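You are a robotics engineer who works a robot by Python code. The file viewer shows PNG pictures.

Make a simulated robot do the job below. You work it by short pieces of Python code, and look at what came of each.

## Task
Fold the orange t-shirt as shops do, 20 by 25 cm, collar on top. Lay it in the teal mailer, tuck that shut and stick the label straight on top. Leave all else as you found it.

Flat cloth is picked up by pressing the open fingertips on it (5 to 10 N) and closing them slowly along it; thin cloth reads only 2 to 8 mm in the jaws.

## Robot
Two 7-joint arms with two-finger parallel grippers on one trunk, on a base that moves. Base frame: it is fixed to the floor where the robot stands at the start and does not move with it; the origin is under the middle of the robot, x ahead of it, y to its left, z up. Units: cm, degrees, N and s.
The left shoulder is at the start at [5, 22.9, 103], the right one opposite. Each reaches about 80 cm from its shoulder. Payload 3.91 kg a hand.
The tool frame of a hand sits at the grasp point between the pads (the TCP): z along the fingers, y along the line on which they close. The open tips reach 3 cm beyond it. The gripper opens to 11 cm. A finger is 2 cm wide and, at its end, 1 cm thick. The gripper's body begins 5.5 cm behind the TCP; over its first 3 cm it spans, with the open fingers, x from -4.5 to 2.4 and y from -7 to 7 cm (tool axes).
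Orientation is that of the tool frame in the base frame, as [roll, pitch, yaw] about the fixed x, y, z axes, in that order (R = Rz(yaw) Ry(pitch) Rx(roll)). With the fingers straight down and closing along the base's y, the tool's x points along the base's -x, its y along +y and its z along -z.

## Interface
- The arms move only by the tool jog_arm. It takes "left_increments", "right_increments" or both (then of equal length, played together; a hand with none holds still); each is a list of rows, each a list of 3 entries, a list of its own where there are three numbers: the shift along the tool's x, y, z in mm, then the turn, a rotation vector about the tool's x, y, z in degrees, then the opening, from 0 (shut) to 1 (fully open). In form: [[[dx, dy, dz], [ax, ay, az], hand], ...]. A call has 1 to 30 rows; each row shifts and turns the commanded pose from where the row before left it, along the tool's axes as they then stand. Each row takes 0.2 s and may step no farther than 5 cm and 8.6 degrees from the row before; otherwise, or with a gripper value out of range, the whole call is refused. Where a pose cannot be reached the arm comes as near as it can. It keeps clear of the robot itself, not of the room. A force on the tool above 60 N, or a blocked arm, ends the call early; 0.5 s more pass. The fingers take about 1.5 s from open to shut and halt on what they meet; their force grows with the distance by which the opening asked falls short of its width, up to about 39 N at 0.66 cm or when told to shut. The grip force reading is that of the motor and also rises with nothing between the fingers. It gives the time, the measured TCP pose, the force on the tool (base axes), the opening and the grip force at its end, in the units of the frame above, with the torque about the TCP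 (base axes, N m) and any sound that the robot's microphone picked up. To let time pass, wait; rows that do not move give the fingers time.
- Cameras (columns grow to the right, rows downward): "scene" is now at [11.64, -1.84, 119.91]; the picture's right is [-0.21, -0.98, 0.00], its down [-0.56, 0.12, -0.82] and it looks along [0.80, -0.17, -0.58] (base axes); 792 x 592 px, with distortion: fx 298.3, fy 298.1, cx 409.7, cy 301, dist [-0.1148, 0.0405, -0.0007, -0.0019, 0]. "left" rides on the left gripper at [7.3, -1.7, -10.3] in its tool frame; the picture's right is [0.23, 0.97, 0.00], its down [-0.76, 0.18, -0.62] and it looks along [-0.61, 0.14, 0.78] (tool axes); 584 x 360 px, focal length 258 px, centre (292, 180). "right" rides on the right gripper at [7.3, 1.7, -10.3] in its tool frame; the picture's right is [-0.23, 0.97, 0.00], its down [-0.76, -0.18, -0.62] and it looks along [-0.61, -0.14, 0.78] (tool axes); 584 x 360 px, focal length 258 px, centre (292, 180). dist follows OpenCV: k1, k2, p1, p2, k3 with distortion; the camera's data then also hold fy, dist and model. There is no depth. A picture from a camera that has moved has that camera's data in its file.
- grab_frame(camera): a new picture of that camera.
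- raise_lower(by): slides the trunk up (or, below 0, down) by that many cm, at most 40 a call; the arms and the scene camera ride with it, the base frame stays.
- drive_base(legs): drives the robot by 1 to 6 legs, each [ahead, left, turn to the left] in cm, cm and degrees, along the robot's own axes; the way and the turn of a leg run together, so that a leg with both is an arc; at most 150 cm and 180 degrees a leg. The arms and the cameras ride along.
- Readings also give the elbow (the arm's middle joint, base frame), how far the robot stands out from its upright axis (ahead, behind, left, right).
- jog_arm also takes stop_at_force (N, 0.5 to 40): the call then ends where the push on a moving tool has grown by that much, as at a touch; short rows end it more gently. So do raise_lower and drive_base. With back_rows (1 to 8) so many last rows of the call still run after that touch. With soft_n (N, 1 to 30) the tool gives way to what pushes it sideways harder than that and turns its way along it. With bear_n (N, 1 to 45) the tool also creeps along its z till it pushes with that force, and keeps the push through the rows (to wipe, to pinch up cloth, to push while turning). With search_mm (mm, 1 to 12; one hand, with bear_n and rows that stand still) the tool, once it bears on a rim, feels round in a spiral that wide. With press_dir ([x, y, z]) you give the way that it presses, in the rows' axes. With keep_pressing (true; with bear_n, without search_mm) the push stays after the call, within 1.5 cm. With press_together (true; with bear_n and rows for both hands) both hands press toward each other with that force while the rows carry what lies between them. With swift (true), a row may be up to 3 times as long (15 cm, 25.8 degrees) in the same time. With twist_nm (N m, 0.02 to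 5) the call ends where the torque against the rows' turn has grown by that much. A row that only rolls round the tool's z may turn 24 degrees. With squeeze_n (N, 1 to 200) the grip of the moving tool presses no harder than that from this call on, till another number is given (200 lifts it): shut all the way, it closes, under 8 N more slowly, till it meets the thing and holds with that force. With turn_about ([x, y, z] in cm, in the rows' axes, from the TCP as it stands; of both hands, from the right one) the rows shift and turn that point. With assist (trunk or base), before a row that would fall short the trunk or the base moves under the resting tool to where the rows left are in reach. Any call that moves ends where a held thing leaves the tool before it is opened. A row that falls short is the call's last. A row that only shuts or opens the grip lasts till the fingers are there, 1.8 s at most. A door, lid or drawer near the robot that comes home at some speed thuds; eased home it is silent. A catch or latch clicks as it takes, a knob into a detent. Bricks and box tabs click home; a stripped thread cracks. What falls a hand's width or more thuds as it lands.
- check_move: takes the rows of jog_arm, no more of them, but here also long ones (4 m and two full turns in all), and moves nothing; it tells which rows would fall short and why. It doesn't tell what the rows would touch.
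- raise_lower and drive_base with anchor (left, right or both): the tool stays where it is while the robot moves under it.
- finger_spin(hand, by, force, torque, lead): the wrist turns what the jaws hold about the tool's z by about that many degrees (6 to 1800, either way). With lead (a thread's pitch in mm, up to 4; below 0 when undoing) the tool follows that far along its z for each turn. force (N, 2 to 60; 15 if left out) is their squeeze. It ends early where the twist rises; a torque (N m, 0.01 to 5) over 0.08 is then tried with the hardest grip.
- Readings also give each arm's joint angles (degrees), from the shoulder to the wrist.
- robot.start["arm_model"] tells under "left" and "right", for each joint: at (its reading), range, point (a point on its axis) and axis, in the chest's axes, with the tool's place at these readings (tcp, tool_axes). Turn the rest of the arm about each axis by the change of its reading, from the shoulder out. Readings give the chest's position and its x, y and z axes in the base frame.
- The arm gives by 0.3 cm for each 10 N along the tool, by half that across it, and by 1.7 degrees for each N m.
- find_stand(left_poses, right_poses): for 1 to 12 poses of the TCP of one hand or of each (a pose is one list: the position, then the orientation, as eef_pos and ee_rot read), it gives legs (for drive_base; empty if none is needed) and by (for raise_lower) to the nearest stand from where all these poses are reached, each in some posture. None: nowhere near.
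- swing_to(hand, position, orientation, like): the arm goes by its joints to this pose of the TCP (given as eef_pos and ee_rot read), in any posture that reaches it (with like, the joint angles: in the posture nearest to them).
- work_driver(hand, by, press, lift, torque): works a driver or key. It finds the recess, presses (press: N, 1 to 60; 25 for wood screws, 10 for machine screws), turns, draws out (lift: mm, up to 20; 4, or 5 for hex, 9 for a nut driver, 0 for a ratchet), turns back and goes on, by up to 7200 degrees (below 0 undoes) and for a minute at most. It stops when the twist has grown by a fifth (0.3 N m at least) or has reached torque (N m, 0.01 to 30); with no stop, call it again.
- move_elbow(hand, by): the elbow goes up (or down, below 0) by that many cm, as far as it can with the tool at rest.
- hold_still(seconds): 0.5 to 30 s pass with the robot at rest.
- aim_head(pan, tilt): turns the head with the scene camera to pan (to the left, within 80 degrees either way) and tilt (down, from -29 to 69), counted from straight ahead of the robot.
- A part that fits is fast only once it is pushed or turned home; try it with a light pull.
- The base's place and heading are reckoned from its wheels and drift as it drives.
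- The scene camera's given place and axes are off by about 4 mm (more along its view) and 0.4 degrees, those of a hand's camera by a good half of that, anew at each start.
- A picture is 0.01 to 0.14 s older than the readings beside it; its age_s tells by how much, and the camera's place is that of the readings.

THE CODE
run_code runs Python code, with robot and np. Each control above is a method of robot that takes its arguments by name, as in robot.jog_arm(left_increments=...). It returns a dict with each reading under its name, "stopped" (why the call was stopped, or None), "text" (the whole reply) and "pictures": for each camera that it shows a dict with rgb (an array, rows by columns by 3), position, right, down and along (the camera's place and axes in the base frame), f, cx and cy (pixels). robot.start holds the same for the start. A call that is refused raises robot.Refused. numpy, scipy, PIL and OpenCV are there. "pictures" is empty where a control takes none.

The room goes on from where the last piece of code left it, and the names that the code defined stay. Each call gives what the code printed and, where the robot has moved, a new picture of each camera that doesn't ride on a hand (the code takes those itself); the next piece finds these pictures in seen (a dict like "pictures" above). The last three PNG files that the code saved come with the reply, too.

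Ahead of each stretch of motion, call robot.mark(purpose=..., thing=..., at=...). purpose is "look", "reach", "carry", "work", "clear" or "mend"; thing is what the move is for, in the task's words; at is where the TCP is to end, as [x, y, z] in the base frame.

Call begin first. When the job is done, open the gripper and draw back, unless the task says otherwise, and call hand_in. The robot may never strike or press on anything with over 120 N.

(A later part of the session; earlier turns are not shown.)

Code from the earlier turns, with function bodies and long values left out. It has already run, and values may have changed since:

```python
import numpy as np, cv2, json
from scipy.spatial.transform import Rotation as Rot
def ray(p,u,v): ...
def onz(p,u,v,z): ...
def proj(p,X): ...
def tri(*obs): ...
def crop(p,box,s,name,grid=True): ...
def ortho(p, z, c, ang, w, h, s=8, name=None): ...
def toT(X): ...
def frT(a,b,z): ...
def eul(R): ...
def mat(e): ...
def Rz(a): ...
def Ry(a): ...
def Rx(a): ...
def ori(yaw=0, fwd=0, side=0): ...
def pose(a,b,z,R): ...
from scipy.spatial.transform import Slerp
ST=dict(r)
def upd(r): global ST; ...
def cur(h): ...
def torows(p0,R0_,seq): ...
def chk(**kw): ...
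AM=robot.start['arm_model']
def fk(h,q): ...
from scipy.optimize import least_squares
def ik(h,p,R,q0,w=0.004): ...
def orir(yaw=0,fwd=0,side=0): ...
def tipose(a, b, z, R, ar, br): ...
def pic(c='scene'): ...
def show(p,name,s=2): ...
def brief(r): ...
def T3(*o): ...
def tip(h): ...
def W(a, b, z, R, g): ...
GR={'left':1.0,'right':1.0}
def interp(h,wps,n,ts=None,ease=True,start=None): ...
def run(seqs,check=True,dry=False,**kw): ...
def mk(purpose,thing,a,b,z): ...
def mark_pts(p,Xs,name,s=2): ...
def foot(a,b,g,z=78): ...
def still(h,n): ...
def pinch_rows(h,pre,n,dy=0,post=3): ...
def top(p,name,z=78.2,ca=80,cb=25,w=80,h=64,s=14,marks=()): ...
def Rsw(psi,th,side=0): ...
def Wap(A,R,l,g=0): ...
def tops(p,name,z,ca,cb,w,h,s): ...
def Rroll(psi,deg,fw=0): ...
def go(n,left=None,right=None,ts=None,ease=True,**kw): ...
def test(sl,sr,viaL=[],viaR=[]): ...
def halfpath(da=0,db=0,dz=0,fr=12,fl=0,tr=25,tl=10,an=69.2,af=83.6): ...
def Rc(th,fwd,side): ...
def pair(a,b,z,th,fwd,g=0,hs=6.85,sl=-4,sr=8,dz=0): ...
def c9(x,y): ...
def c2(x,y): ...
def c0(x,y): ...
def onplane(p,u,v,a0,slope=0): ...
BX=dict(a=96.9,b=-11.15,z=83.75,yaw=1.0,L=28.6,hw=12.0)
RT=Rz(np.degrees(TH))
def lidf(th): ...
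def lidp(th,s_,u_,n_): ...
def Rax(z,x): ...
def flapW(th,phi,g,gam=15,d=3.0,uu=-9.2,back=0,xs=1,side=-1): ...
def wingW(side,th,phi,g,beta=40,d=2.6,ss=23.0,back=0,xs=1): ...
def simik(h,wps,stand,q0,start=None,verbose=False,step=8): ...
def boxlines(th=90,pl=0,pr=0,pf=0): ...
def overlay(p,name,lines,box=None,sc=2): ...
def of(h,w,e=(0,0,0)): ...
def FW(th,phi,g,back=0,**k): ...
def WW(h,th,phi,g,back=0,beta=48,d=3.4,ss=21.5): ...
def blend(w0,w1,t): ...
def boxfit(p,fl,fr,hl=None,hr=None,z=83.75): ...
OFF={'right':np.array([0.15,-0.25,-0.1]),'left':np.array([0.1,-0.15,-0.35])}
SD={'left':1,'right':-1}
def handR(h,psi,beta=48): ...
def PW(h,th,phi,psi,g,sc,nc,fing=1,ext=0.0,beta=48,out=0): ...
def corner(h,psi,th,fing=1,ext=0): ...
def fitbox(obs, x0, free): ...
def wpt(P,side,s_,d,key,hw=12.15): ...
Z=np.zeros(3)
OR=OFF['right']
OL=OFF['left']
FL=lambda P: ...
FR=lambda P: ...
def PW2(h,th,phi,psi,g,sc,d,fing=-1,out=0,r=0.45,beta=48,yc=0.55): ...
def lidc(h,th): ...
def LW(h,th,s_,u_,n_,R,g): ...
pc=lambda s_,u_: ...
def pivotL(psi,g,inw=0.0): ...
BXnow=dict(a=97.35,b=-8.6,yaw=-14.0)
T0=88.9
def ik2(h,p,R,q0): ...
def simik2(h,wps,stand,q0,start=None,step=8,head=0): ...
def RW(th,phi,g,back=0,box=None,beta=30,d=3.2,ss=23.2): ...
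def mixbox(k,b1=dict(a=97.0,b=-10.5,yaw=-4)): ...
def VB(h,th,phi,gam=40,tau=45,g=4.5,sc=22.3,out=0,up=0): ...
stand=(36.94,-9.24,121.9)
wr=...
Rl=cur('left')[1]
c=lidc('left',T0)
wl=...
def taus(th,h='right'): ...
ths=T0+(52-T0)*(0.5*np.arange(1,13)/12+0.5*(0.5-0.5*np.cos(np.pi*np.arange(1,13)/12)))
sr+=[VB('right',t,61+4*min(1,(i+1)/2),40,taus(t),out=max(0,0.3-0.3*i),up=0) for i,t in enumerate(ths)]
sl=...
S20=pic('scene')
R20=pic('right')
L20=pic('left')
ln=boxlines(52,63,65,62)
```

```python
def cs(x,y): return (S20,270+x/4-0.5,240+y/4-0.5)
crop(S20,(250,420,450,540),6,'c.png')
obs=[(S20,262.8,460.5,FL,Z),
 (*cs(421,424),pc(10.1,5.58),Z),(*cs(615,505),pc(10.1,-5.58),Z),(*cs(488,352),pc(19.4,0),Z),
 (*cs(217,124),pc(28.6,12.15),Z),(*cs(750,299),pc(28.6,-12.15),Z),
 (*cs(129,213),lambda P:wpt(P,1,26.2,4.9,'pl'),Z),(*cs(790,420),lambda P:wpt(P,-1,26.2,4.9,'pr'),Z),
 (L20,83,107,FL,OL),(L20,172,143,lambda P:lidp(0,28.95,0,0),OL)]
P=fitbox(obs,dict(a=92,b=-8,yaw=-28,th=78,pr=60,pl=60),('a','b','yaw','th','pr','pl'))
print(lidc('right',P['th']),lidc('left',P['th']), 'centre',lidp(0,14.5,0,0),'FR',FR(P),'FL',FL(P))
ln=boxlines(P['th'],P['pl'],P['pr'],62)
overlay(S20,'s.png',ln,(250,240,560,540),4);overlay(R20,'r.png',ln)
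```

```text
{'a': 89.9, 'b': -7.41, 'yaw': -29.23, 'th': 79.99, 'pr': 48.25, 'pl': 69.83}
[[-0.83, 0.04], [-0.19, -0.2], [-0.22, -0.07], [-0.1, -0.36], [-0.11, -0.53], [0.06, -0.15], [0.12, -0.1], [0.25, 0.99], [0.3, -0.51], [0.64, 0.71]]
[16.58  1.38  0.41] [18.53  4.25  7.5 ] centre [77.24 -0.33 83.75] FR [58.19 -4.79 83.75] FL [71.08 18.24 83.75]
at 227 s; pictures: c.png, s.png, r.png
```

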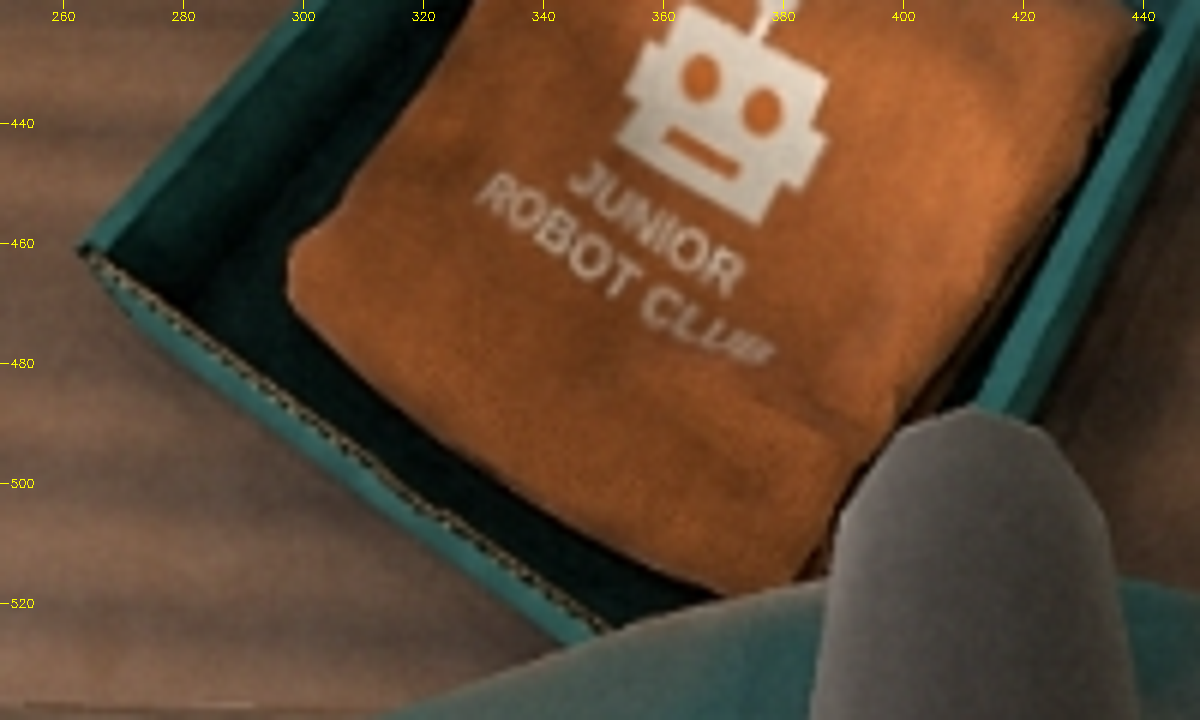

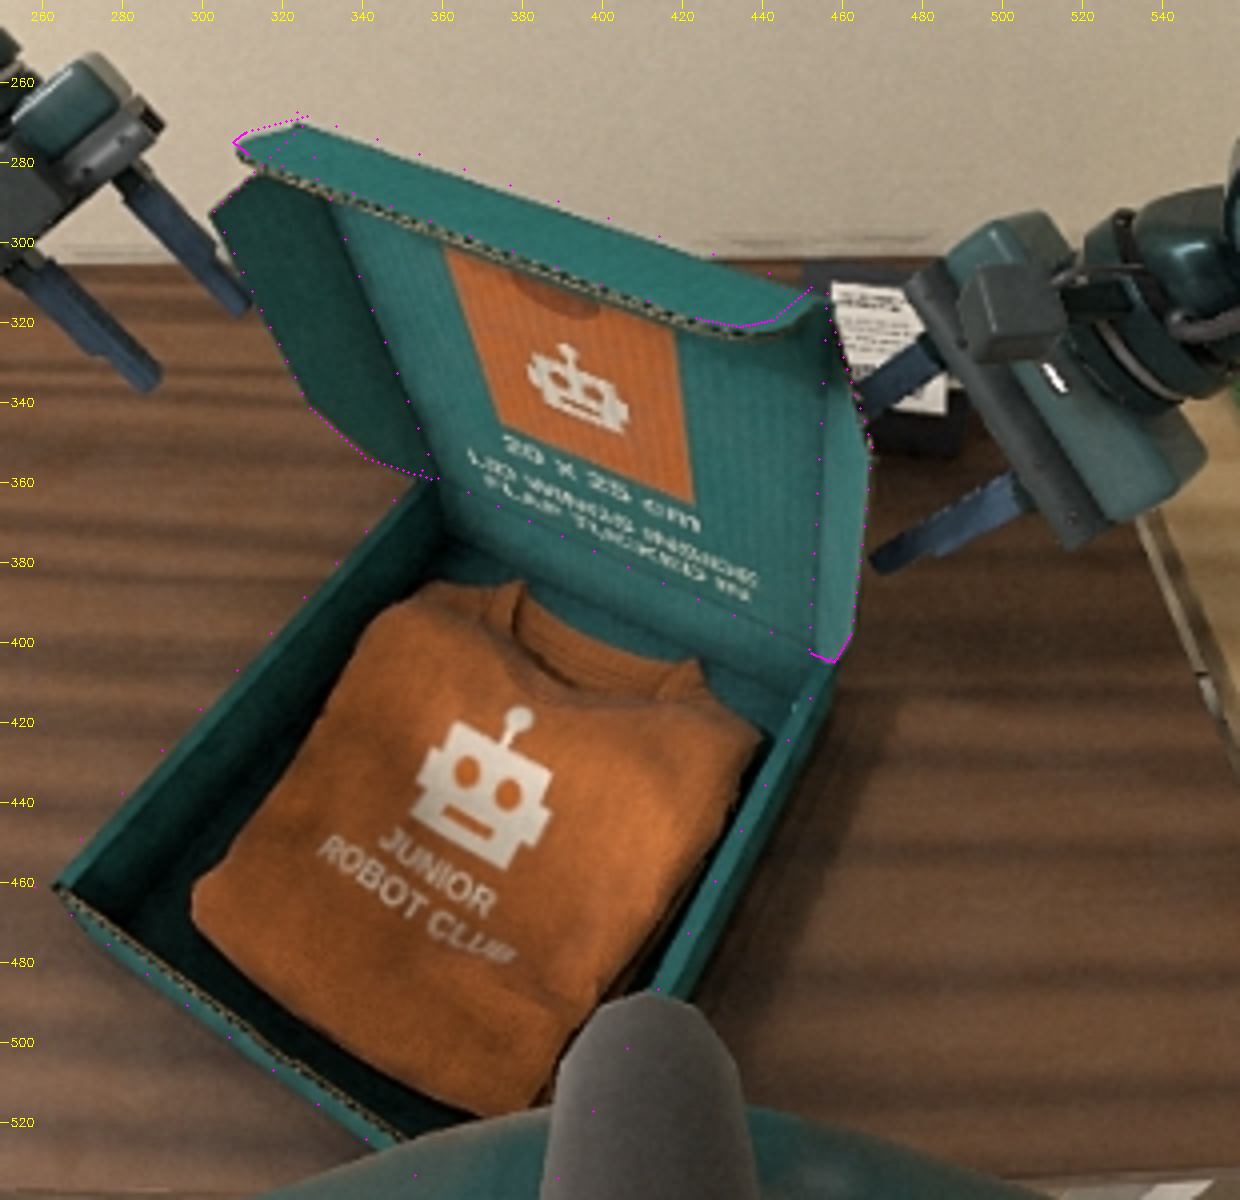

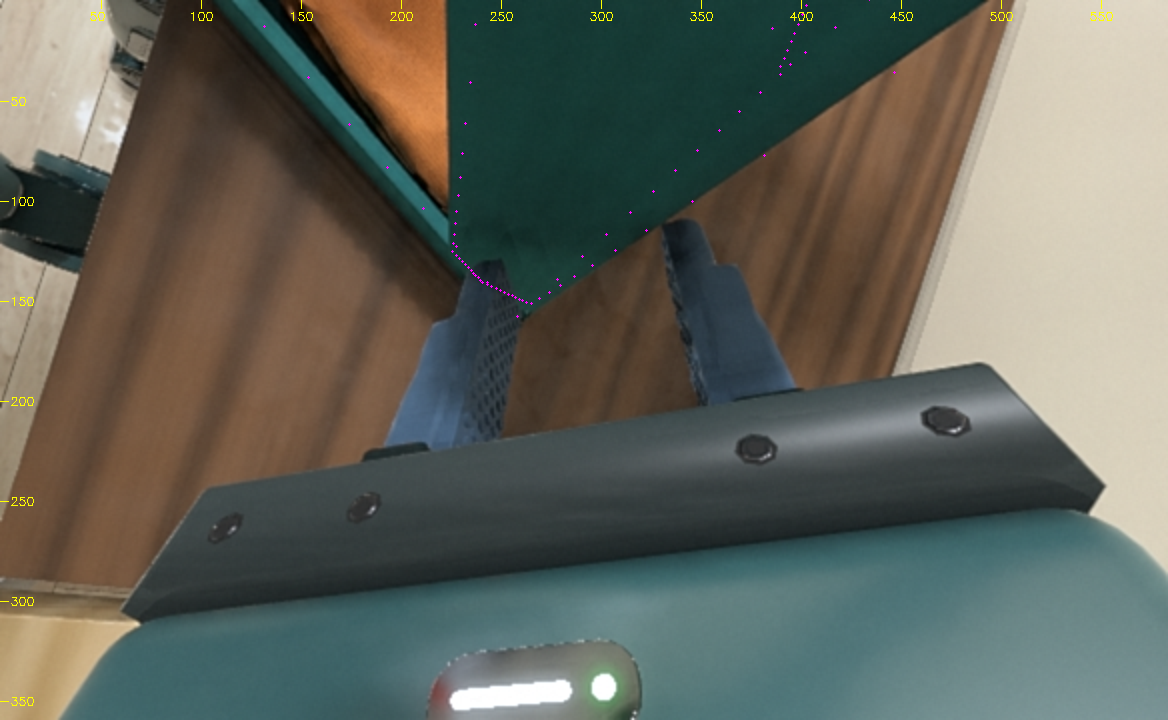

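```python
BXnow=dict(a=89.9,b=-7.5,yaw=-29.2); BXend=dict(a=98.3,b=-7.5,yaw=0.0)
def mixbox(k): return {n:BXnow[n]+(BXend[n]-BXnow[n])*k for n in BXnow}
def FK_(h,k,th,phi,g,back=0,beta=30,d=3.1,ss=23.2,box=None):
    BX.update(box or mixbox(k)); BX['hw']=12.15
    w=of(h,wingW(SD[h],th,phi,g,beta=beta,d=d,ss=ss,back=back,xs=1)); BX['hw']=12.0; return w
def path(h): 
    p0=55 if h=='right' else 66
    return [FK_(h,0,82,p0,3,5),FK_(h,0,82,p0,0),FK_(h,.35,76,80,0),FK_(h,.7,66,96,0),FK_(h,1,52,96,0),FK_(h,1,40,96,0),FK_(h,1,30,96,0),FK_(h,1,20,95,0),FK_(h,1,20,95,2,7)]
for stand in ((28.5,-8,112),(28.5,-8,104),(24,-8,108)):
    print(stand,'right same'); simik2('right',path('right'),stand,[80,40,-50,110,-130,70,30])
    print(stand,'right flipped'); simik2('right',path('right'),stand,[80,30,-60,110,60,-70,-130])
    print(stand,'left'); simik2('left',path('left'),stand,[90,20,-70,80,60,-80,-130])
BX.update(BXnow)
```

```text
(28.5, -8, 112) right same
   [ 100.   31.  -69.  116. -108.  106.   72.] 0.0 0.0 el [ 61. -45. 117.] wr [ 62. -17. 128.]
   [  97.   32.  -74.  114. -114.   99.   70.] 0.0 0.0 el [ 61. -46. 116.] wr [ 65. -17. 124.]
   [ 100.   27.  -83.  111. -122.  100.   87.] 0.0 0.0 el [ 62. -43. 117.] wr [ 66. -14. 121.]
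   [  97.   28.  -89.  116. -136.   99.   98.] 0.0 0.0 el [ 62. -44. 116.] wr [ 65. -14. 117.]
   [ 100.   36. -109.  127. -159.   88.  109.] 0.0 0.0 el [ 59. -47. 116.] wr [ 61. -18. 108.]
   [ 117.   10. -145.  130. -164.   96.  152.] 0.0 0.0 el [ 62. -35. 124.] wr [ 57. -18. 100.]
   [ 106.    1. -147.  125. -164.  112.  159.] 1.0 4.8 el [ 64. -31. 119.] wr [ 55. -16.  94.]
   [  98.   -1. -147.  118. -164.  115.  159.] 2.6 13.6 el [ 64. -29. 115.] wr [ 55. -14.  90.]
   [  98.   -2. -147.  127. -164.  115.  160.] 4.2 19.3 el [ 64. -29. 115.] wr [ 50. -16.  92.]
(28.5, -8, 112) right flipped
   [ 102.   31.  -71.  116.   73. -104. -108.] 0.0 0.0 el [ 60. -45. 118.] wr [ 62. -17. 128.]
   [  99.   32.  -77.  114.   67.  -98. -109.] 0.0 0.0 el [ 60. -46. 117.] wr [ 65. -17. 124.]
   [ 101.   27.  -84.  111.   59. -100.  -93.] 0.0 0.0 el [ 61. -43. 117.] wr [ 66. -14. 121.]
   [ 98.  28. -90. 116.  45. -99. -81.] 0.0 0.0 el [ 62. -44. 116.] wr [ 65. -14. 117.]
   [  93.   37. -101.  127.   19.  -90.  -77.] 0.0 0.0 el [ 59. -48. 113.] wr [ 61. -18. 108.]
   [  85.   35. -112.  130.   -7.  -99.  -68.] 0.0 0.0 el [ 60. -47. 109.] wr [ 57. -18. 100.]
   [  74.   32. -118.  126.  -28. -105.  -64.] 0.0 0.0 el [ 59. -46. 104.] wr [ 55. -18.  93.]
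   [  62.   31. -119.  115.  -48. -106.  -63.] 0.0 0.0 el [ 57. -45.  98.] wr [ 54. -19.  85.]
   [  46.   33. -113.  120.  -63. -107.  -73.] 0.0 0.0 el [ 52. -46.  93.] wr [ 47. -18.  84.]
(28.5, -8, 112) left
   [ 104.   46.  -84.   93.   90.  -67. -172.] 2.4 13.9 el [ 56.  36. 118.] wr [ 76.  16. 126.]
   [ 106.   43.  -94.   91.   90.  -58. -172.] 2.1 13.1 el [ 57.  35. 119.] wr [ 78.  14. 122.]
   [ 104.   47.  -93.   99.   80.  -57. -152.] 0.9 5.6 el [ 55.  36. 117.] wr [ 75.  14. 121.]
   [ 100.   45.  -93.  117.   46.  -72. -101.] 0.0 0.0 el [ 57.  35. 116.] wr [ 68.   7. 116.]
   [ 91.  39. -99. 128.  17. -90. -78.] 0.0 0.0 el [ 59.  33. 112.] wr [ 61.   3. 108.]
   [  82.   37. -110.  131.   -9.  -98.  -69.] 0.0 0.0 el [ 59.  32. 108.] wr [ 57.   3. 100.]
   [  73.   34. -117.  126.  -30. -103.  -65.] 0.0 0.0 el [ 59.  31. 103.] wr [55.  3. 92.]
   [  61.   32. -118.  115.  -49. -105.  -63.] 0.0 0.0 el [57. 30. 98.] wr [54.  3. 85.]
   [  46.   35. -113.  120.  -64. -107.  -72.] 0.0 0.0 el [52. 31. 93.] wr [47.  3. 83.]
(28.5, -8, 104) right same
   [112.  28. -68. 106. -99. 108.  67.] 0.0 0.0 el [ 59. -44. 115.] wr [ 62. -17. 128.]
   [ 109.   30.  -75.  106. -103.  101.   66.] 0.0 0.0 el [ 60. -45. 114.] wr [ 65. -17. 124.]
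   [ 113.   26.  -84.  105. -110.  100.   82.] 0.0 0.0 el [ 60. -43. 115.] wr [ 66. -14. 121.]
   [ 111.   27.  -89.  111. -123.   98.   95.] 0.0 0.0 el [ 60. -43. 114.] wr [ 65. -14. 117.]
   [ 106.   38.  -97.  127. -146.   89.  100.] 0.0 0.0 el [ 58. -48. 111.] wr [ 61. -18. 108.]
   [ 115.   29. -124.  135. -163.   95.  126.] 0.0 0.0 el [ 59. -44. 115.] wr [ 57. -18. 100.]
   [ 121.    5. -147.  135. -164.  107.  158.] 0.0 0.0 el [ 61. -32. 118.] wr [ 55. -18.  93.]
   [ 111.    0. -147.  129. -164.  115.  159.] 1.7 7.9 el [ 63. -30. 114.] wr [ 55. -17.  88.]
   [ 118.  -13. -147.  138. -147.  115.  172.] 3.1 13.3 el [ 61. -23. 116.] wr [ 49. -16.  90.]
(28.5, -8, 104) right flipped
   [ 114.   29.  -71.  106.   82. -106. -113.] 0.0 0.0 el [ 59. -44. 116.] wr [ 62. -17. 128.]
   [ 111.   30.  -76.  106.   78.  -99. -114.] 0.0 0.0 el [ 59. -45. 114.] wr [ 65. -17. 124.]
   [113.  26. -84. 105.  70. -99. -98.] 0.0 0.0 el [ 60. -43. 116.] wr [ 66. -14. 121.]
   [111.  27. -89. 111.  57. -97. -85.] 0.0 0.0 el [ 60. -43. 114.] wr [ 65. -14. 117.]
   [106.  38. -98. 127.  34. -89. -80.] 0.0 0.0 el [ 58. -48. 111.] wr [ 61. -18. 108.]
   [  99.   36. -108.  135.    9.  -99.  -69.] 0.0 0.0 el [ 60. -47. 108.] wr [ 57. -18. 100.]
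   [  89.   33. -117.  135.  -14. -107.  -66.] 0.0 0.0 el [ 61. -46. 103.] wr [ 55. -18.  93.]
   [  74.   33. -118.  128.  -39. -109.  -69.] 0.0 0.0 el [ 59. -46.  96.] wr [ 54. -19.  85.]
   [  53.   35. -109.  134.  -59. -110.  -84.] 0.0 0.0 el [ 54. -47.  88.] wr [ 47. -18.  84.]
(28.5, -8, 104) left
   [ 104.   41.  -70.   85.   90.  -81. -172.] 2.9 15.5 el [ 57.  34. 111.] wr [ 76.  16. 126.]
   [ 105.   40.  -79.   85.   90.  -71. -172.] 2.6 14.8 el [ 58.  33. 111.] wr [ 78.  14. 122.]
   [ 105.   43.  -80.   92.   83.  -70. -158.] 1.3 7.2 el [ 56.  35. 110.] wr [ 75.  14. 121.]
   [ 103.   43.  -83.  112.   57.  -78. -110.] 0.0 0.0 el [ 57.  35. 110.] wr [ 68.   7. 116.]
   [ 97.  39. -89. 128.  30. -92. -86.] 0.0 0.0 el [ 59.  33. 107.] wr [ 61.   3. 108.]
   [  90.   39. -100.  136.    4.  -99.  -76.] 0.0 0.0 el [ 59.  33. 104.] wr [ 57.   3. 100.]
   [  81.   37. -109.  135.  -20. -105.  -73.] 0.0 0.0 el [59. 32. 99.] wr [55.  3. 92.]
   [  69.   36. -114.  128.  -43. -106.  -71.] 0.0 0.0 el [58. 32. 94.] wr [54.  3. 85.]
   [  52.   37. -108.  134.  -60. -108.  -83.] 0.0 0.0 el [53. 32. 87.] wr [47.  3. 83.]
(24, -8, 108) right same
   [ 102.   27.  -66.  103. -110.  106.   62.] 0.0 0.0 el [ 57. -43. 115.] wr [ 62. -17. 128.]
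   [  99.   28.  -71.  101. -114.   99.   60.] 0.0 0.0 el [ 57. -44. 113.] wr [ 65. -17. 124.]
   [ 101.   24.  -79.   99. -122.   99.   76.] 0.0 0.0 el [ 58. -42. 114.] wr [ 66. -14. 121.]
   [  97.   26.  -83.  105. -135.   97.   88.] 0.0 0.0 el [ 58. -43. 112.] wr [ 65. -14. 117.]
   [  96.   36.  -96.  118. -155.   84.   96.] 0.0 0.0 el [ 55. -48. 110.] wr [ 61. -18. 108.]
   [ 119.   19. -138.  125. -164.   86.  140.] 0.0 0.0 el [ 56. -40. 121.] wr [ 57. -18. 100.]
   [ 114.    4. -147.  123. -164.  101.  156.] 0.7 3.6 el [ 58. -32. 119.] wr [ 55. -17.  94.]
   [ 102.   -1. -147.  115. -164.  115.  158.] 1.9 10.2 el [ 60. -29. 113.] wr [ 54. -14.  88.]
   [ 104.   -1. -147.  126. -164.  115.  160.] 2.7 13.0 el [ 59. -29. 114.] wr [ 49. -16.  89.]
(24, -8, 108) right flipped
   [ 104.   28.  -70.  103.   72. -103. -118.] 0.0 0.0 el [ 56. -44. 116.] wr [ 62. -17. 128.]
   [ 101.   28.  -74.  101.   68.  -97. -119.] 0.0 0.0 el [ 57. -44. 114.] wr [ 65. -17. 124.]
   [ 102.   24.  -80.   99.   59.  -98. -103.] 0.0 0.0 el [ 57. -42. 114.] wr [ 66. -14. 121.]
   [ 99.  26. -84. 105.  46. -96. -91.] 0.0 0.0 el [ 57. -43. 112.] wr [ 65. -14. 117.]
   [ 92.  37. -92. 118.  23. -85. -87.] 0.0 0.0 el [ 55. -48. 109.] wr [ 61. -18. 108.]
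   [  84.   37. -101.  125.   -1.  -91.  -76.] 0.0 0.0 el [ 55. -48. 105.] wr [ 57. -18. 100.]
   [  77.   35. -109.  123.  -22.  -96.  -69.] 0.0 0.0 el [ 55. -47. 102.] wr [ 55. -18.  93.]
   [  70.   32. -116.  115.  -40. -100.  -63.] 0.0 0.0 el [ 54. -46.  98.] wr [ 54. -19.  85.]
   [  58.   34. -113.  123.  -52. -106.  -72.] 0.0 0.0 el [ 51. -47.  93.] wr [ 47. -18.  84.]
(24, -8, 108) left
   [ 108.   40.  -85.   82.   90.  -67. -172.] 3.2 18.6 el [ 53.  33. 116.] wr [ 74.  15. 126.]
   [ 108.   37.  -93.   80.   90.  -59. -172.] 3.0 17.9 el [ 54.  32. 116.] wr [ 76.  13. 122.]
   [ 105.   40.  -89.   84.   86.  -60. -162.] 1.7 10.3 el [ 53.  33. 115.] wr [ 75.  14. 121.]
   [ 103.   41.  -92.  105.   53.  -68. -110.] 0.0 0.0 el [ 53.  34. 114.] wr [ 68.   7. 116.]
   [ 96.  38. -96. 119.  24. -83. -84.] 0.0 0.0 el [ 55.  32. 110.] wr [ 61.   3. 108.]
   [  88.   38. -105.  125.   -1.  -90.  -73.] 0.0 0.0 el [ 55.  32. 106.] wr [ 57.   3. 100.]
   [  80.   35. -113.  124.  -21.  -96.  -66.] 0.0 0.0 el [ 55.  31. 103.] wr [55.  3. 92.]
   [  72.   32. -119.  115.  -39. -101.  -61.] 0.0 0.0 el [55. 30. 99.] wr [54.  3. 85.]
   [  59.   34. -115.  123.  -52. -107.  -70.] 0.0 0.0 el [51. 31. 94.] wr [47.  3. 83.]
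at 227 s; pictures: none, as the robot has not moved
```

```python
stand1=(28.5,-8.0,112.0); stand0=(36.94,-9.24,121.9); dS=np.array(stand0)-np.array(stand1)
def shift(w,d): return (w[0]+RT@np.array(d,float),w[1],w[2])
def handpts(h,q,stand):
    P_,R_,ps,_=fk(h,q); C=frT(*stand)
    loc=[(0,2.5,3),(0,-2.5,3),(2.4,7,-5.5),(2.4,-7,-5.5),(-4.5,7,-5.5),(-4.5,-7,-5.5),(9.5,0,-10),(0,0,-19)]
    return np.array([toT(C+RT@(P_+R_@np.array(l))) for l in loc])
def lidcloud(th,pl,pr,pf=62):
    o,s,u,n=lidf(th); pts=[o+a*s+b*u for a in np.linspace(0,28.6,15) for b in np.linspace(-12.2,12.2,13)]
    for ln in boxlines(th,pl,pr,pf):
        for i in range(len(ln)-1): pts+=list(np.linspace(ln[i],ln[i+1],14))
    return np.array(pts)
BX.update(BXnow); cloud=np.vstack([lidcloud(80,68,55),lidcloud(88,68,55)])
t0=tip('right')
w_out=W(t0[0]+2,t0[1]-9,t0[2]+17,Rz(0)@cur('right')[1],3.4)
C0_=frT(*stand0); q1,e1,e2=ik2('right',RT.T@(w_out[0]-C0_),RT.T@w_out[1],np.array(ST['right_joint angles'])); print(q1,e1,e2)
tgt=shift(FK_('right',0,84,57,3.4,9),(-2,-2,0)); BX.update(BXnow)
C1_=frT(*stand1); q2,e1,e2=ik2('right',RT.T@(tgt[0]-C1_),RT.T@tgt[1],np.array([102,31,-71,116,73,-104,-108.])); print(q2,e1,e2)
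for t in np.linspace(0,1,11):
    q=q1+(q2-q1)*t; pts=handpts('right',q,stand1); d=np.linalg.norm(pts[:,None]-cloud[None],axis=2).min()
    print(round(t,1),np.round(pts[:2].mean(0)),'cam',np.round(pts[6]),'wr',np.round(pts[7]),round(d,1))
lp=shift(FK_('left',0,84,86,3.4,7),(-3.5,3.5,0)); BX.update(BXnow)
print(toT(lp[0]+3*lp[1][:,2])); lp0=shift(lp,dS)
simik2('left',[lp0],stand0,ST['left_joint angles'],start=cur('left'))
```

```text
[ 90.72  60.43 -67.54 104.52 -64.53  80.   -81.61] 0.0008052327401772853 0.0034666820319621517
[ 112.07   36.03  -72.59  118.97   85.15 -104.   -104.11] 0.00046007919621703775 0.001574307165654083
0.0 [ 74. -26. 107.] cam [ 66. -27. 121.] wr [ 71. -39. 125.] 6.9
0.1 [ 73. -18. 115.] cam [ 65. -25. 126.] wr [ 71. -36. 126.] 5.2
0.2 [ 72. -13. 123.] cam [ 64. -24. 132.] wr [ 70. -34. 127.] 9.9
0.3 [ 73. -11. 131.] cam [ 65. -23. 136.] wr [ 69. -32. 128.] 12.5
0.4 [ 75. -11. 136.] cam [ 66. -24. 140.] wr [ 68. -30. 129.] 15.6
0.5 [ 78. -11. 138.] cam [ 68. -24. 142.] wr [ 67. -28. 129.] 18.0
0.6 [ 81. -12. 137.] cam [ 71. -23. 142.] wr [ 65. -26. 130.] 15.7
0.7 [ 83. -13. 132.] cam [ 73. -22. 140.] wr [ 64. -24. 131.] 12.6
0.8 [ 82. -14. 125.] cam [ 74. -21. 137.] wr [ 62. -22. 131.] 10.0
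0.9 [ 78. -16. 118.] cam [ 74. -19. 134.] wr [ 61. -21. 132.] 5.1
1.0 [ 72. -19. 114.] cam [ 72. -18. 130.] wr [ 59. -19. 132.] 6.1
[ 84.27  11.54 111.81]
   [ 103.   51.  -76.   96.   92.  -79. -166.] 0.0 0.0 el [ 62.  37. 127.] wr [ 82.  17. 140.]
at 227 s; pictures: none, as the robot has not moved
```

```python
mk('mend','teal mailer',*toT(tgt[0]))
lmid=W(87.5,18.5,110,blend((cur('left')[0],cur('left')[1],0),lp0,0.45)[1],4)
res=go(12,right=[blend((*cur('right'),GR['right']),w_out,0.45),w_out],left=[lmid,lp0])
ok=res and not res['stopped']
if ok:
    r=robot.drive_base(legs=[[-8.4,1.2,0]]); brief(r)
    r=robot.raise_lower(by=-10); brief(r)
    print(toT([*ST['robot x, y, heading'][:2],0]),ST['robot x, y, heading'],ST['chest position'])
    try:
        r=robot.swing_to(hand='right',position=[float(x) for x in tgt[0]],orientation=[float(x) for x in Rot.from_matrix(tgt[1]).as_euler('xyz',degrees=True)],like=[float(x) for x in q2]); brief(r)
    except Exception as e: print('REF',e)
S21=pic('scene');R21=pic('right');L21=pic('left')
ln=boxlines(85,68,55,62)
overlay(R21,'r.png',ln);overlay(L21,'l.png',ln);overlay(S21,'s.png',ln,(240,170,560,500),4)
```

```text
t 229.8 stopped: None
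l T [ 91.31  11.25 124.13] rot [-180.0, -35.8, -44.0] F [-0.2, -0.1, 0.1] w 3.42 gf 0.0 q [103.9, 50.5, -76.6, 95.5, 93.0, -78.2, -165.9]
r T [ 82.24 -28.6  119.31] rot [149.1, -22.1, 124.5] F [0.6, -1.0, 1.4] w 3.36 gf 0.0 q [89.9, 60.7, -66.6, 104.6, -64.8, 80.1, -81.5]
["left joints allow a turn about the tool's z of: [0.0, -340.0]", "right joints allow a turn about the tool's z of: [260.0, -90.0]"]
 tip left [ 92.78  10.29 121.7 ]
 tip right [ 82.63 -26.82 116.92]
t 231.2 stopped: None
l T [ 82.79  12.52 124.07] rot [-179.8, -35.9, -44.0] F [-0.3, 0.1, 0.5] w 3.42 gf 0.0 q [103.7, 50.7, -76.6, 95.7, 92.8, -78.0, -165.8]
r T [ 73.76 -27.32 119.32] rot [149.3, -22.3, 124.5] F [0.6, -0.8, 1.5] w 3.36 gf 0.1 q [89.9, 60.6, -66.7, 104.5, -64.7, 80.3, -81.5]
t 233.0 stopped: None
l T [ 82.76  12.51 114.14] rot [-179.8, -36.0, -44.1] F [-0.2, 0.1, 0.4] w 3.42 gf 0.1 q [103.9, 50.6, -76.6, 95.7, 92.9, -78.0, -165.8]
r T [ 73.71 -27.33 109.4 ] rot [149.3, -22.3, 124.5] F [1.0, -1.3, 1.6] w 3.36 gf 0.0 q [90.1, 60.5, -66.7, 104.5, -64.6, 80.4, -81.4]
[28.54 -8.03  0.  ] [26.53, -13.24, -10.8] [26.42, -13.15, 111.97]
t 237.7 stopped: None
l T [ 82.79  12.51 114.03] rot [-179.8, -35.9, -44.0] F [-0.1, -0.2, 0.2] w 3.42 gf 0.0 q [103.7, 50.7, -76.6, 95.8, 92.8, -77.9, -165.8]
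r T [ 69.96 -19.24 116.22] rot [176.3, -35.2, -4.8] F [0.0, 0.3, 0.2] w 3.36 gf 0.1 q [114.3, 37.1, -75.1, 119.4, 86.2, -101.8, -103.9]
at 238 s; pictures: scene, r.png, l.png, s.png
```

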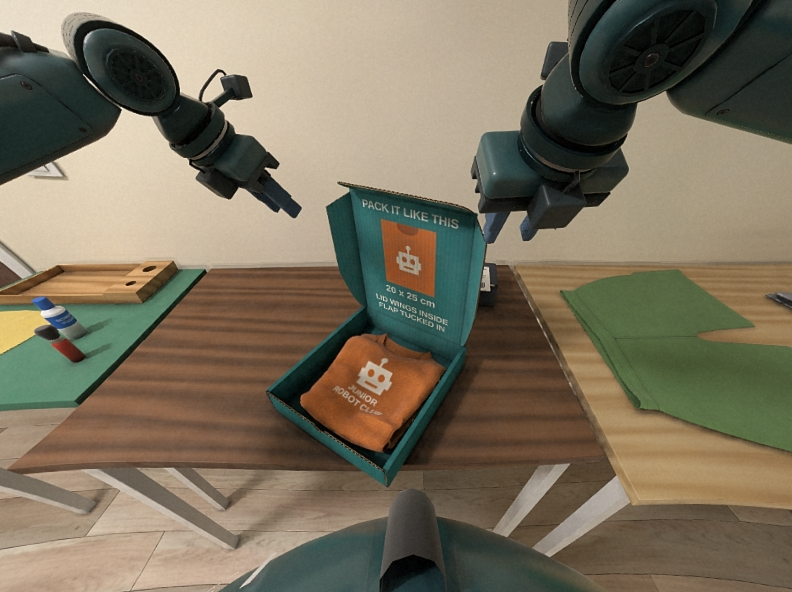

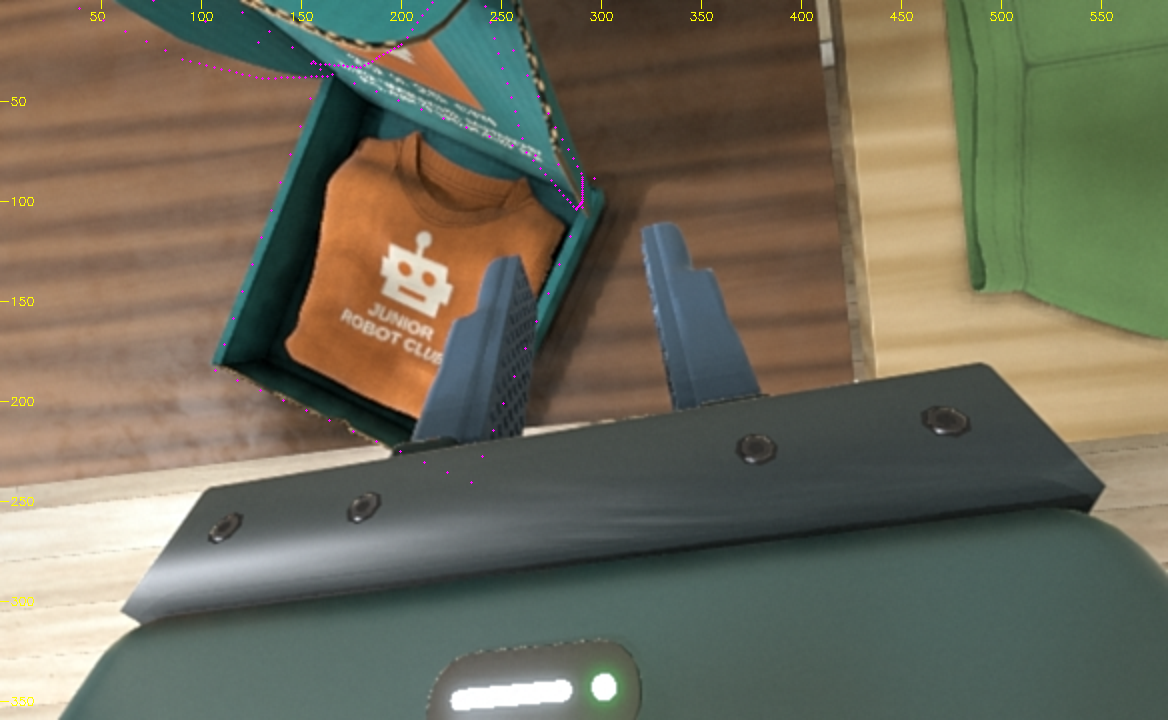

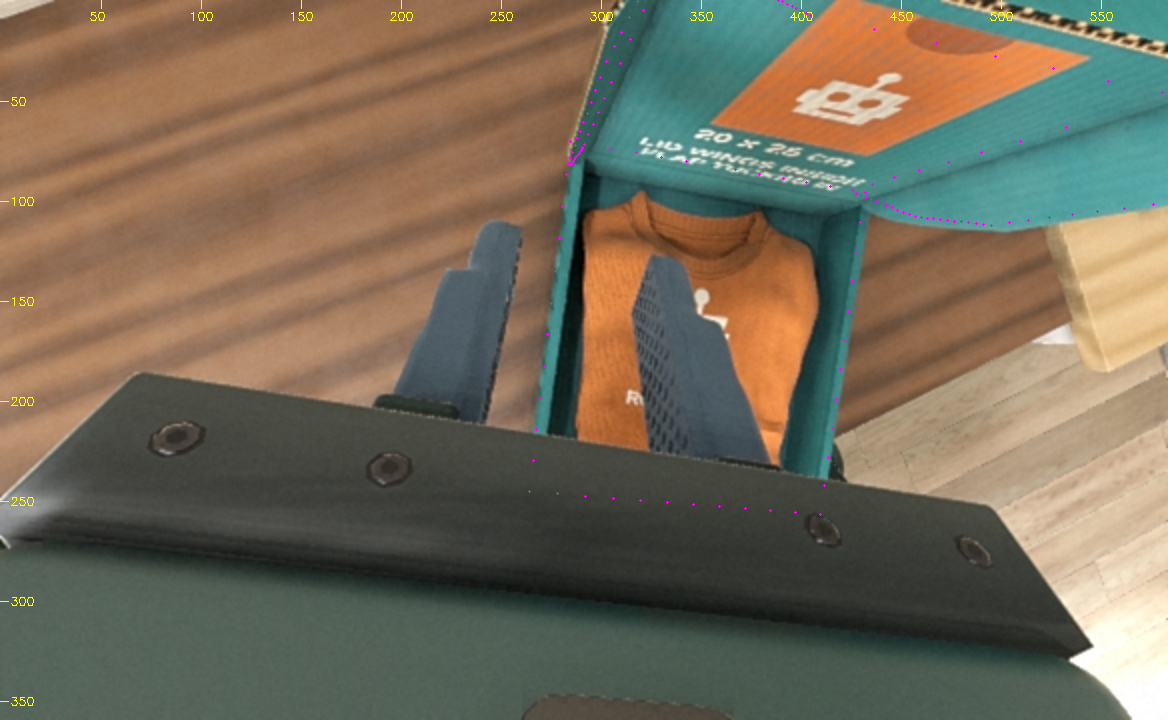

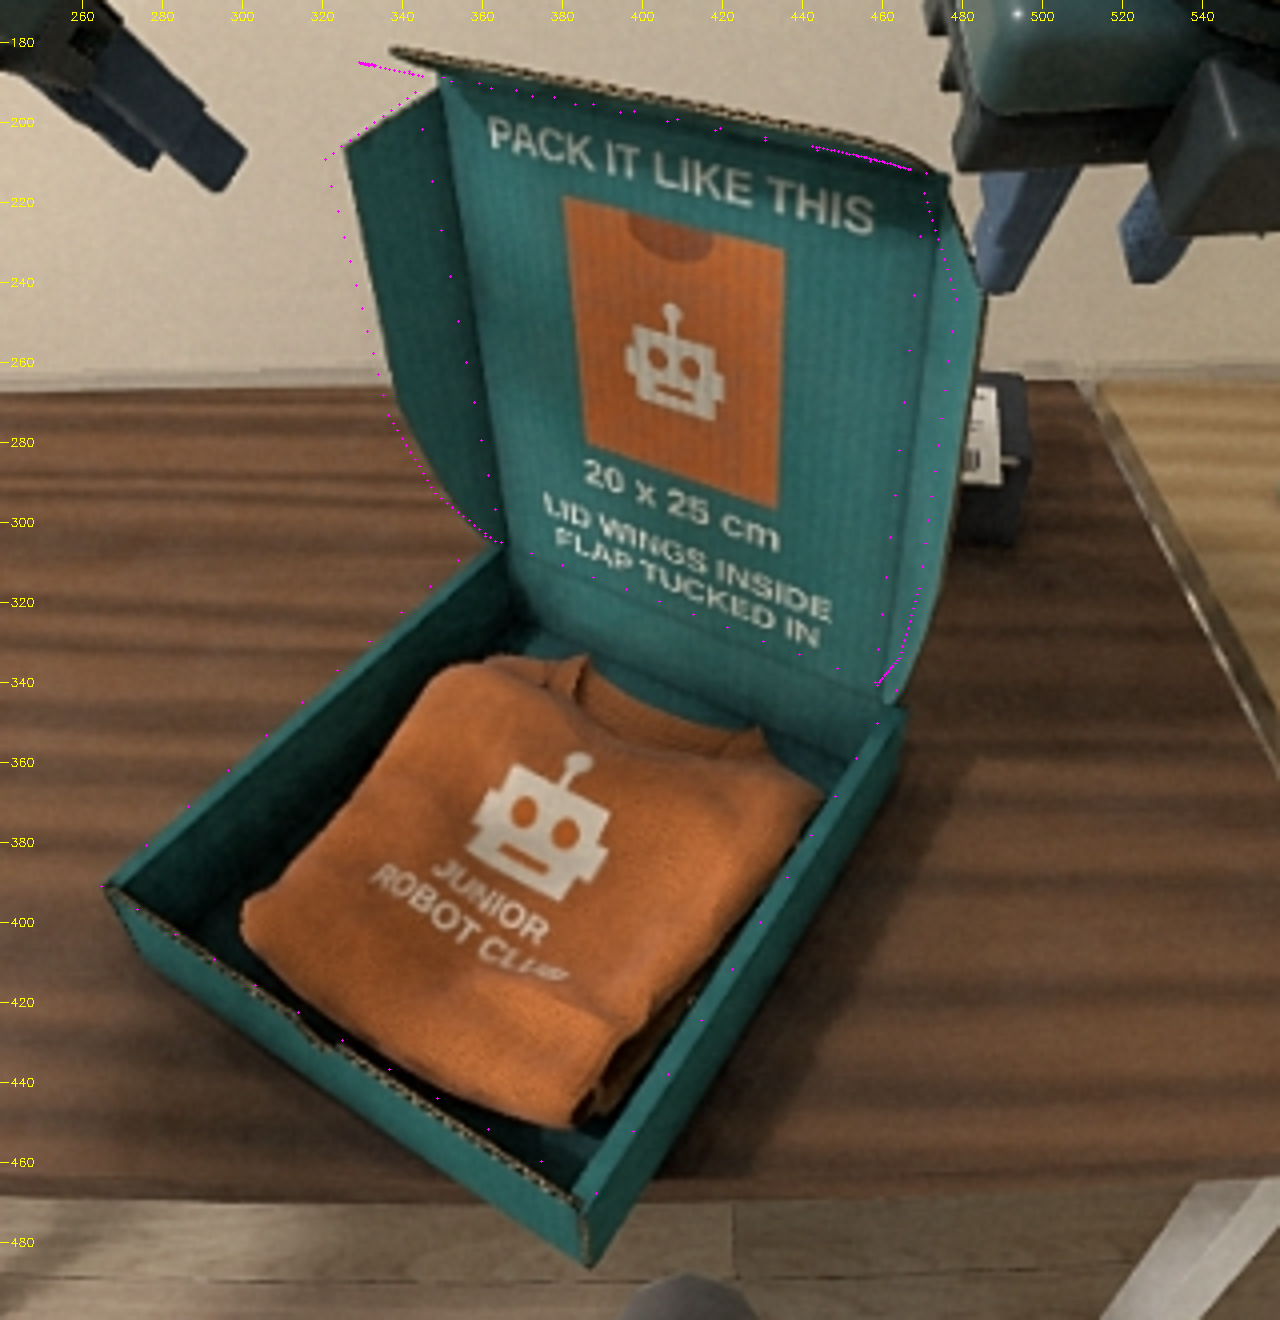

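```python
def cs(x,y): return (S21,240+x/4-0.5,170+y/4-0.5)
def fitall(obs,x0,free,prior=0.5):
    keys=list(free)
    def f(x):
        P=dict(x0);P.update(zip(keys,x[:len(keys)])); BX.update(a=P['a'],b=P['b'],yaw=P['yaw']); e=[]
        O={'S':np.zeros(3),'L':x[-6:-3],'R':x[-3:]}
        for p,u,v,fn,k in obs:
            X=frT(*(fn(P)+O[k])); q=proj(p,X)[0]; e+=list((q-[u,v])*np.linalg.norm(X-np.array(p['position']))/p['f'])
        return np.array(e+list(prior*0.4*x[-6:]))
    s=least_squares(f,[x0[k] for k in keys]+[0]*6); e=f(s.x)[:-6]; P=dict(x0);P.update(zip(keys,s.x))
    print({k:round(float(v),2) for k,v in P.items()},'OL',np.round(s.x[-6:-3],2),'OR',np.round(s.x[-3:],2)); print(np.round(e.reshape(-1,2),2).tolist()); return P,s.x[-6:-3],s.x[-3:]
WL=lambda s_,d:(lambda P:wpt(P,1,s_,d,'pl')); WR=lambda s_,d:(lambda P:wpt(P,-1,s_,d,'pr'))
obs=[(*cs(104,890),FL,'S'),(*cs(585,1213),FR,'S'),
 (*cs(562,197),pc(23.85,5.58),'S'),(*cs(785,250),pc(23.85,-5.58),'S'),(*cs(586,442),pc(10.1,5.58),'S'),(*cs(778,508),pc(10.1,-5.58),'S'),(*cs(673,312),pc(19.4,0),'S'),
 (*cs(343,149),WL(26.2,4.9),'S'),(*cs(986,292),WR(26.2,4.9),'S'),(*cs(906,712),lambda P:lidp(0,0,-13.2,0),'S'),
 (R21,106,181.5,FL,'R'),(R21,302.5,100,lambda P:lidp(0,0,-13.2,0),'R'),(R21,275.5,62,WR(26.2,4.9),'R'),(R21,241.5,55.5,pc(10.1,-5.58),'R'),(R21,292.5,106,WR(12,4.9),'R'),
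 (L21,355,61.5,pc(10.1,5.58),'L'),(L21,434.5,77.5,pc(10.1,-5.58),'L'),(L21,544.5,29,pc(23.85,-5.58),'L'),(L21,444,39.5,pc(19.4,0),'L'),(L21,284,80,WL(12,4.9),'L'),(L21,302.5,14,WL(26.2,4.9),'L')]
P,OLn,ORn=fitall(obs,dict(a=89.9,b=-7.5,yaw=-29,th=87,pr=55,pl=65),('a','b','yaw','th','pr','pl'))
def shifted(ln,o): return [[q+o for q in l] for l in ln]
ln=boxlines(P['th'],P['pl'],P['pr'],62)
overlay(R21,'r.png',shifted(ln,ORn),(150,0,350,140),6);overlay(L21,'l.png',shifted(ln,OLn),(250,0,450,140),6)
```

```text
{'a': 88.89, 'b': -7.88, 'yaw': -30.99, 'th': 87.91, 'pr': 53.54, 'pl': 64.31} OL [-0.17  0.41  0.12] OR [ 0.32 -0.21  0.22]
[[-0.29, -0.13], [-0.2, 0.11], [0.2, -0.12], [0.17, -0.02], [0.05, 0.05], [0.02, 0.11], [0.09, -0.03], [0.15, -0.21], [-0.04, 0.14], [-0.13, -0.09], [0.08, 0.47], [-0.55, -1.03], [0.08, 0.63], [0.19, -0.26], [0.17, 0.14], [-0.08, 0.04], [-0.23, 0.22], [0.03, 0.02], [0.1, -0.09], [-0.0, -0.13], [0.18, -0.08]]
at 238 s; pictures: r.png, l.png
```

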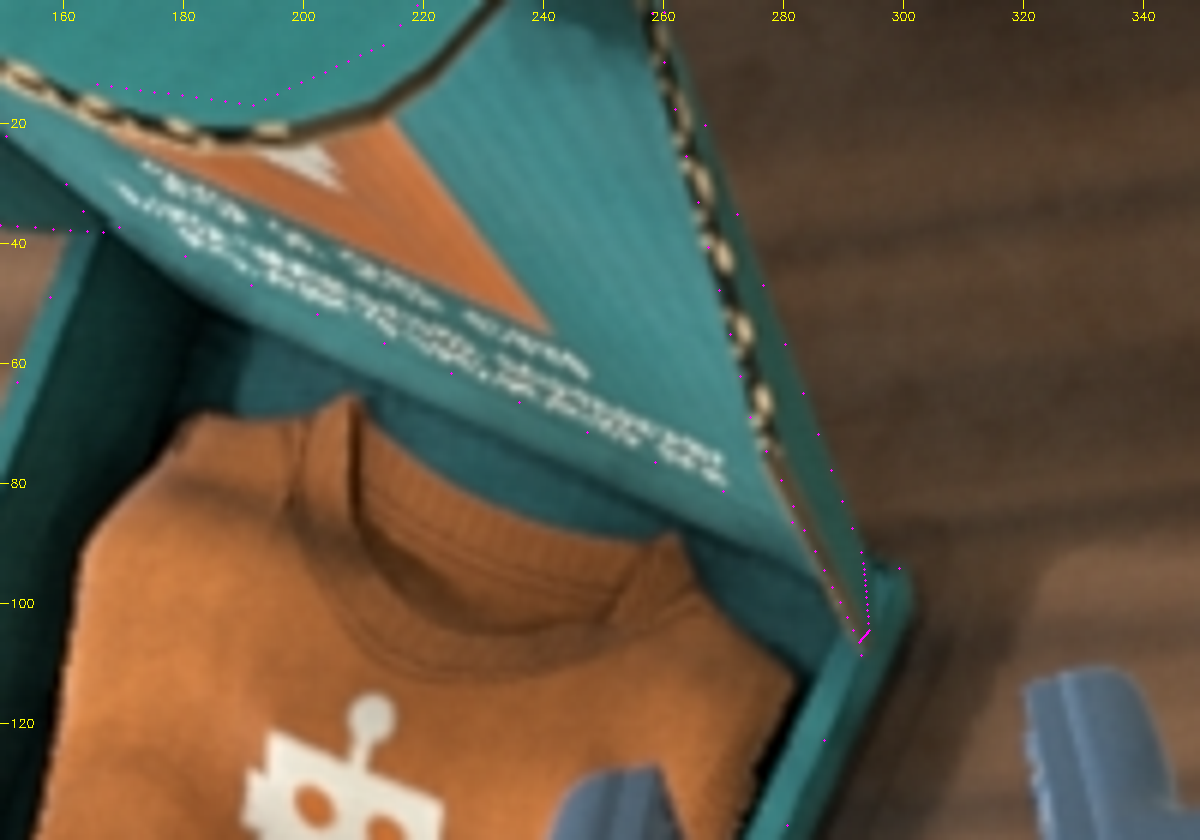

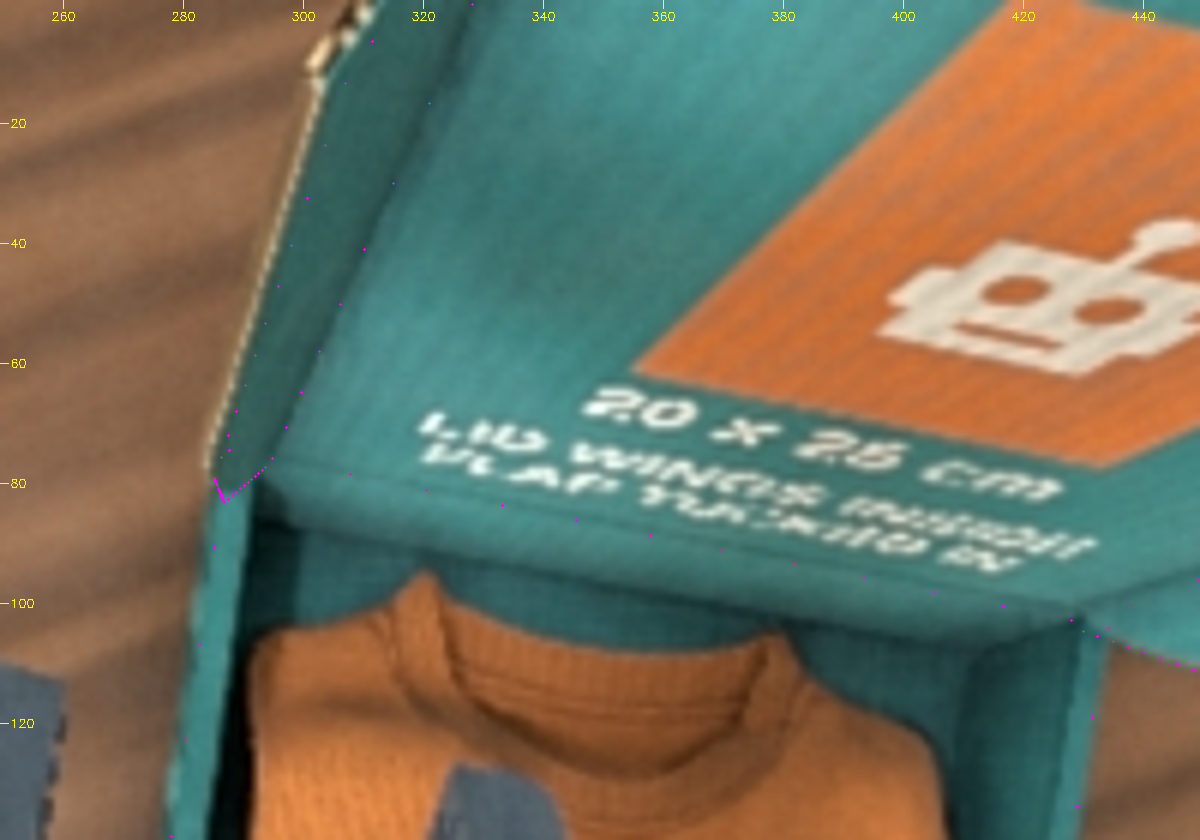

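```python
obs[11]=(R21,300,94,lambda P:lidp(0,0,-13.2,0),'R'); obs[12]=(R21,277.7,75,WR(26.2,4.9),'R'); obs[14]=(R21,293,108,WR(12,4.9),'R'); obs[-1]=(L21,302,10,WL(26.2,4.9),'L'); obs[-2]=(L21,284,78.5,WL(12,4.9),'L')
P,OLn,ORn=fitall(obs,dict(a=89.9,b=-7.5,yaw=-29,th=87,pr=55,pl=65),('a','b','yaw','th','pr','pl'))
OFF={'left':OLn,'right':ORn}; BXnow={k:float(P[k]) for k in('a','b','yaw')}; T0=P['th']; PR,PL=P['pr'],P['pl']
def FKm(h,phi,phih,g,back):   # fingertips on the wing at phi, hand turned as for phih
    w=FK_(h,0,T0,phi,g,0); R=FK_(h,0,T0,phih,g,0)[1]; tp=w[0]+3*w[1][:,2]-back*R[:,2]
    return (tp-3*R[:,2],R,g/11)
wl=[FKm('left',PL,87,3.6,6),FKm('left',PL,86,3.4,3),FKm('left',PL,85,3.0,0)]
wr=[FKm('right',PR,PR,3.4,6),FKm('right',PR,PR,3.0,3),FKm('right',PR,PR,2.4,0)]
mk('reach','teal mailer wings',*toT(wr[-1][0]))
res=go(10,left=wl,right=wr,ts=[5,7.3,10])
S22=pic('scene');R22=pic('right');L22=pic('left')
ln=boxlines(T0,PL,PR,62)
overlay(R22,'r.png',shifted(ln,ORn),(150,0,400,230),5);overlay(L22,'l.png',shifted(ln,OLn),(200,0,450,230),5)
```

```text
{'a': 88.97, 'b': -7.96, 'yaw': -31.03, 'th': 87.18, 'pr': 51.84, 'pl': 62.49} OL [-0.03  0.32  0.12] OR [ 0.35 -0.05  0.01]
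[[-0.17, -0.23], [-0.13, 0.0], [0.12, -0.04], [0.1, 0.06], [0.07, 0.06], [0.04, 0.13], [0.04, 0.04], [-0.03, -0.12], [0.04, 0.29], [-0.07, -0.15], [0.15, 0.29], [-0.19, 0.01], [-0.17, -0.11], [0.09, -0.14], [0.1, -0.07], [-0.02, -0.12], [-0.17, 0.06], [0.04, 0.1], [0.13, -0.11], [-0.09, -0.17], [0.08, 0.21]]
CHECK: left hand would fall short: row 7, 8, 9 (row 7: joint 7 at its end (1 is at the shoulder); short by 1.4 cm and 1.0 degrees; another posture of the arm reaches the last pose; with assist the robot looks for a place from which the rows are in reach)
at 238 s; pictures: scene, r.png, l.png
```

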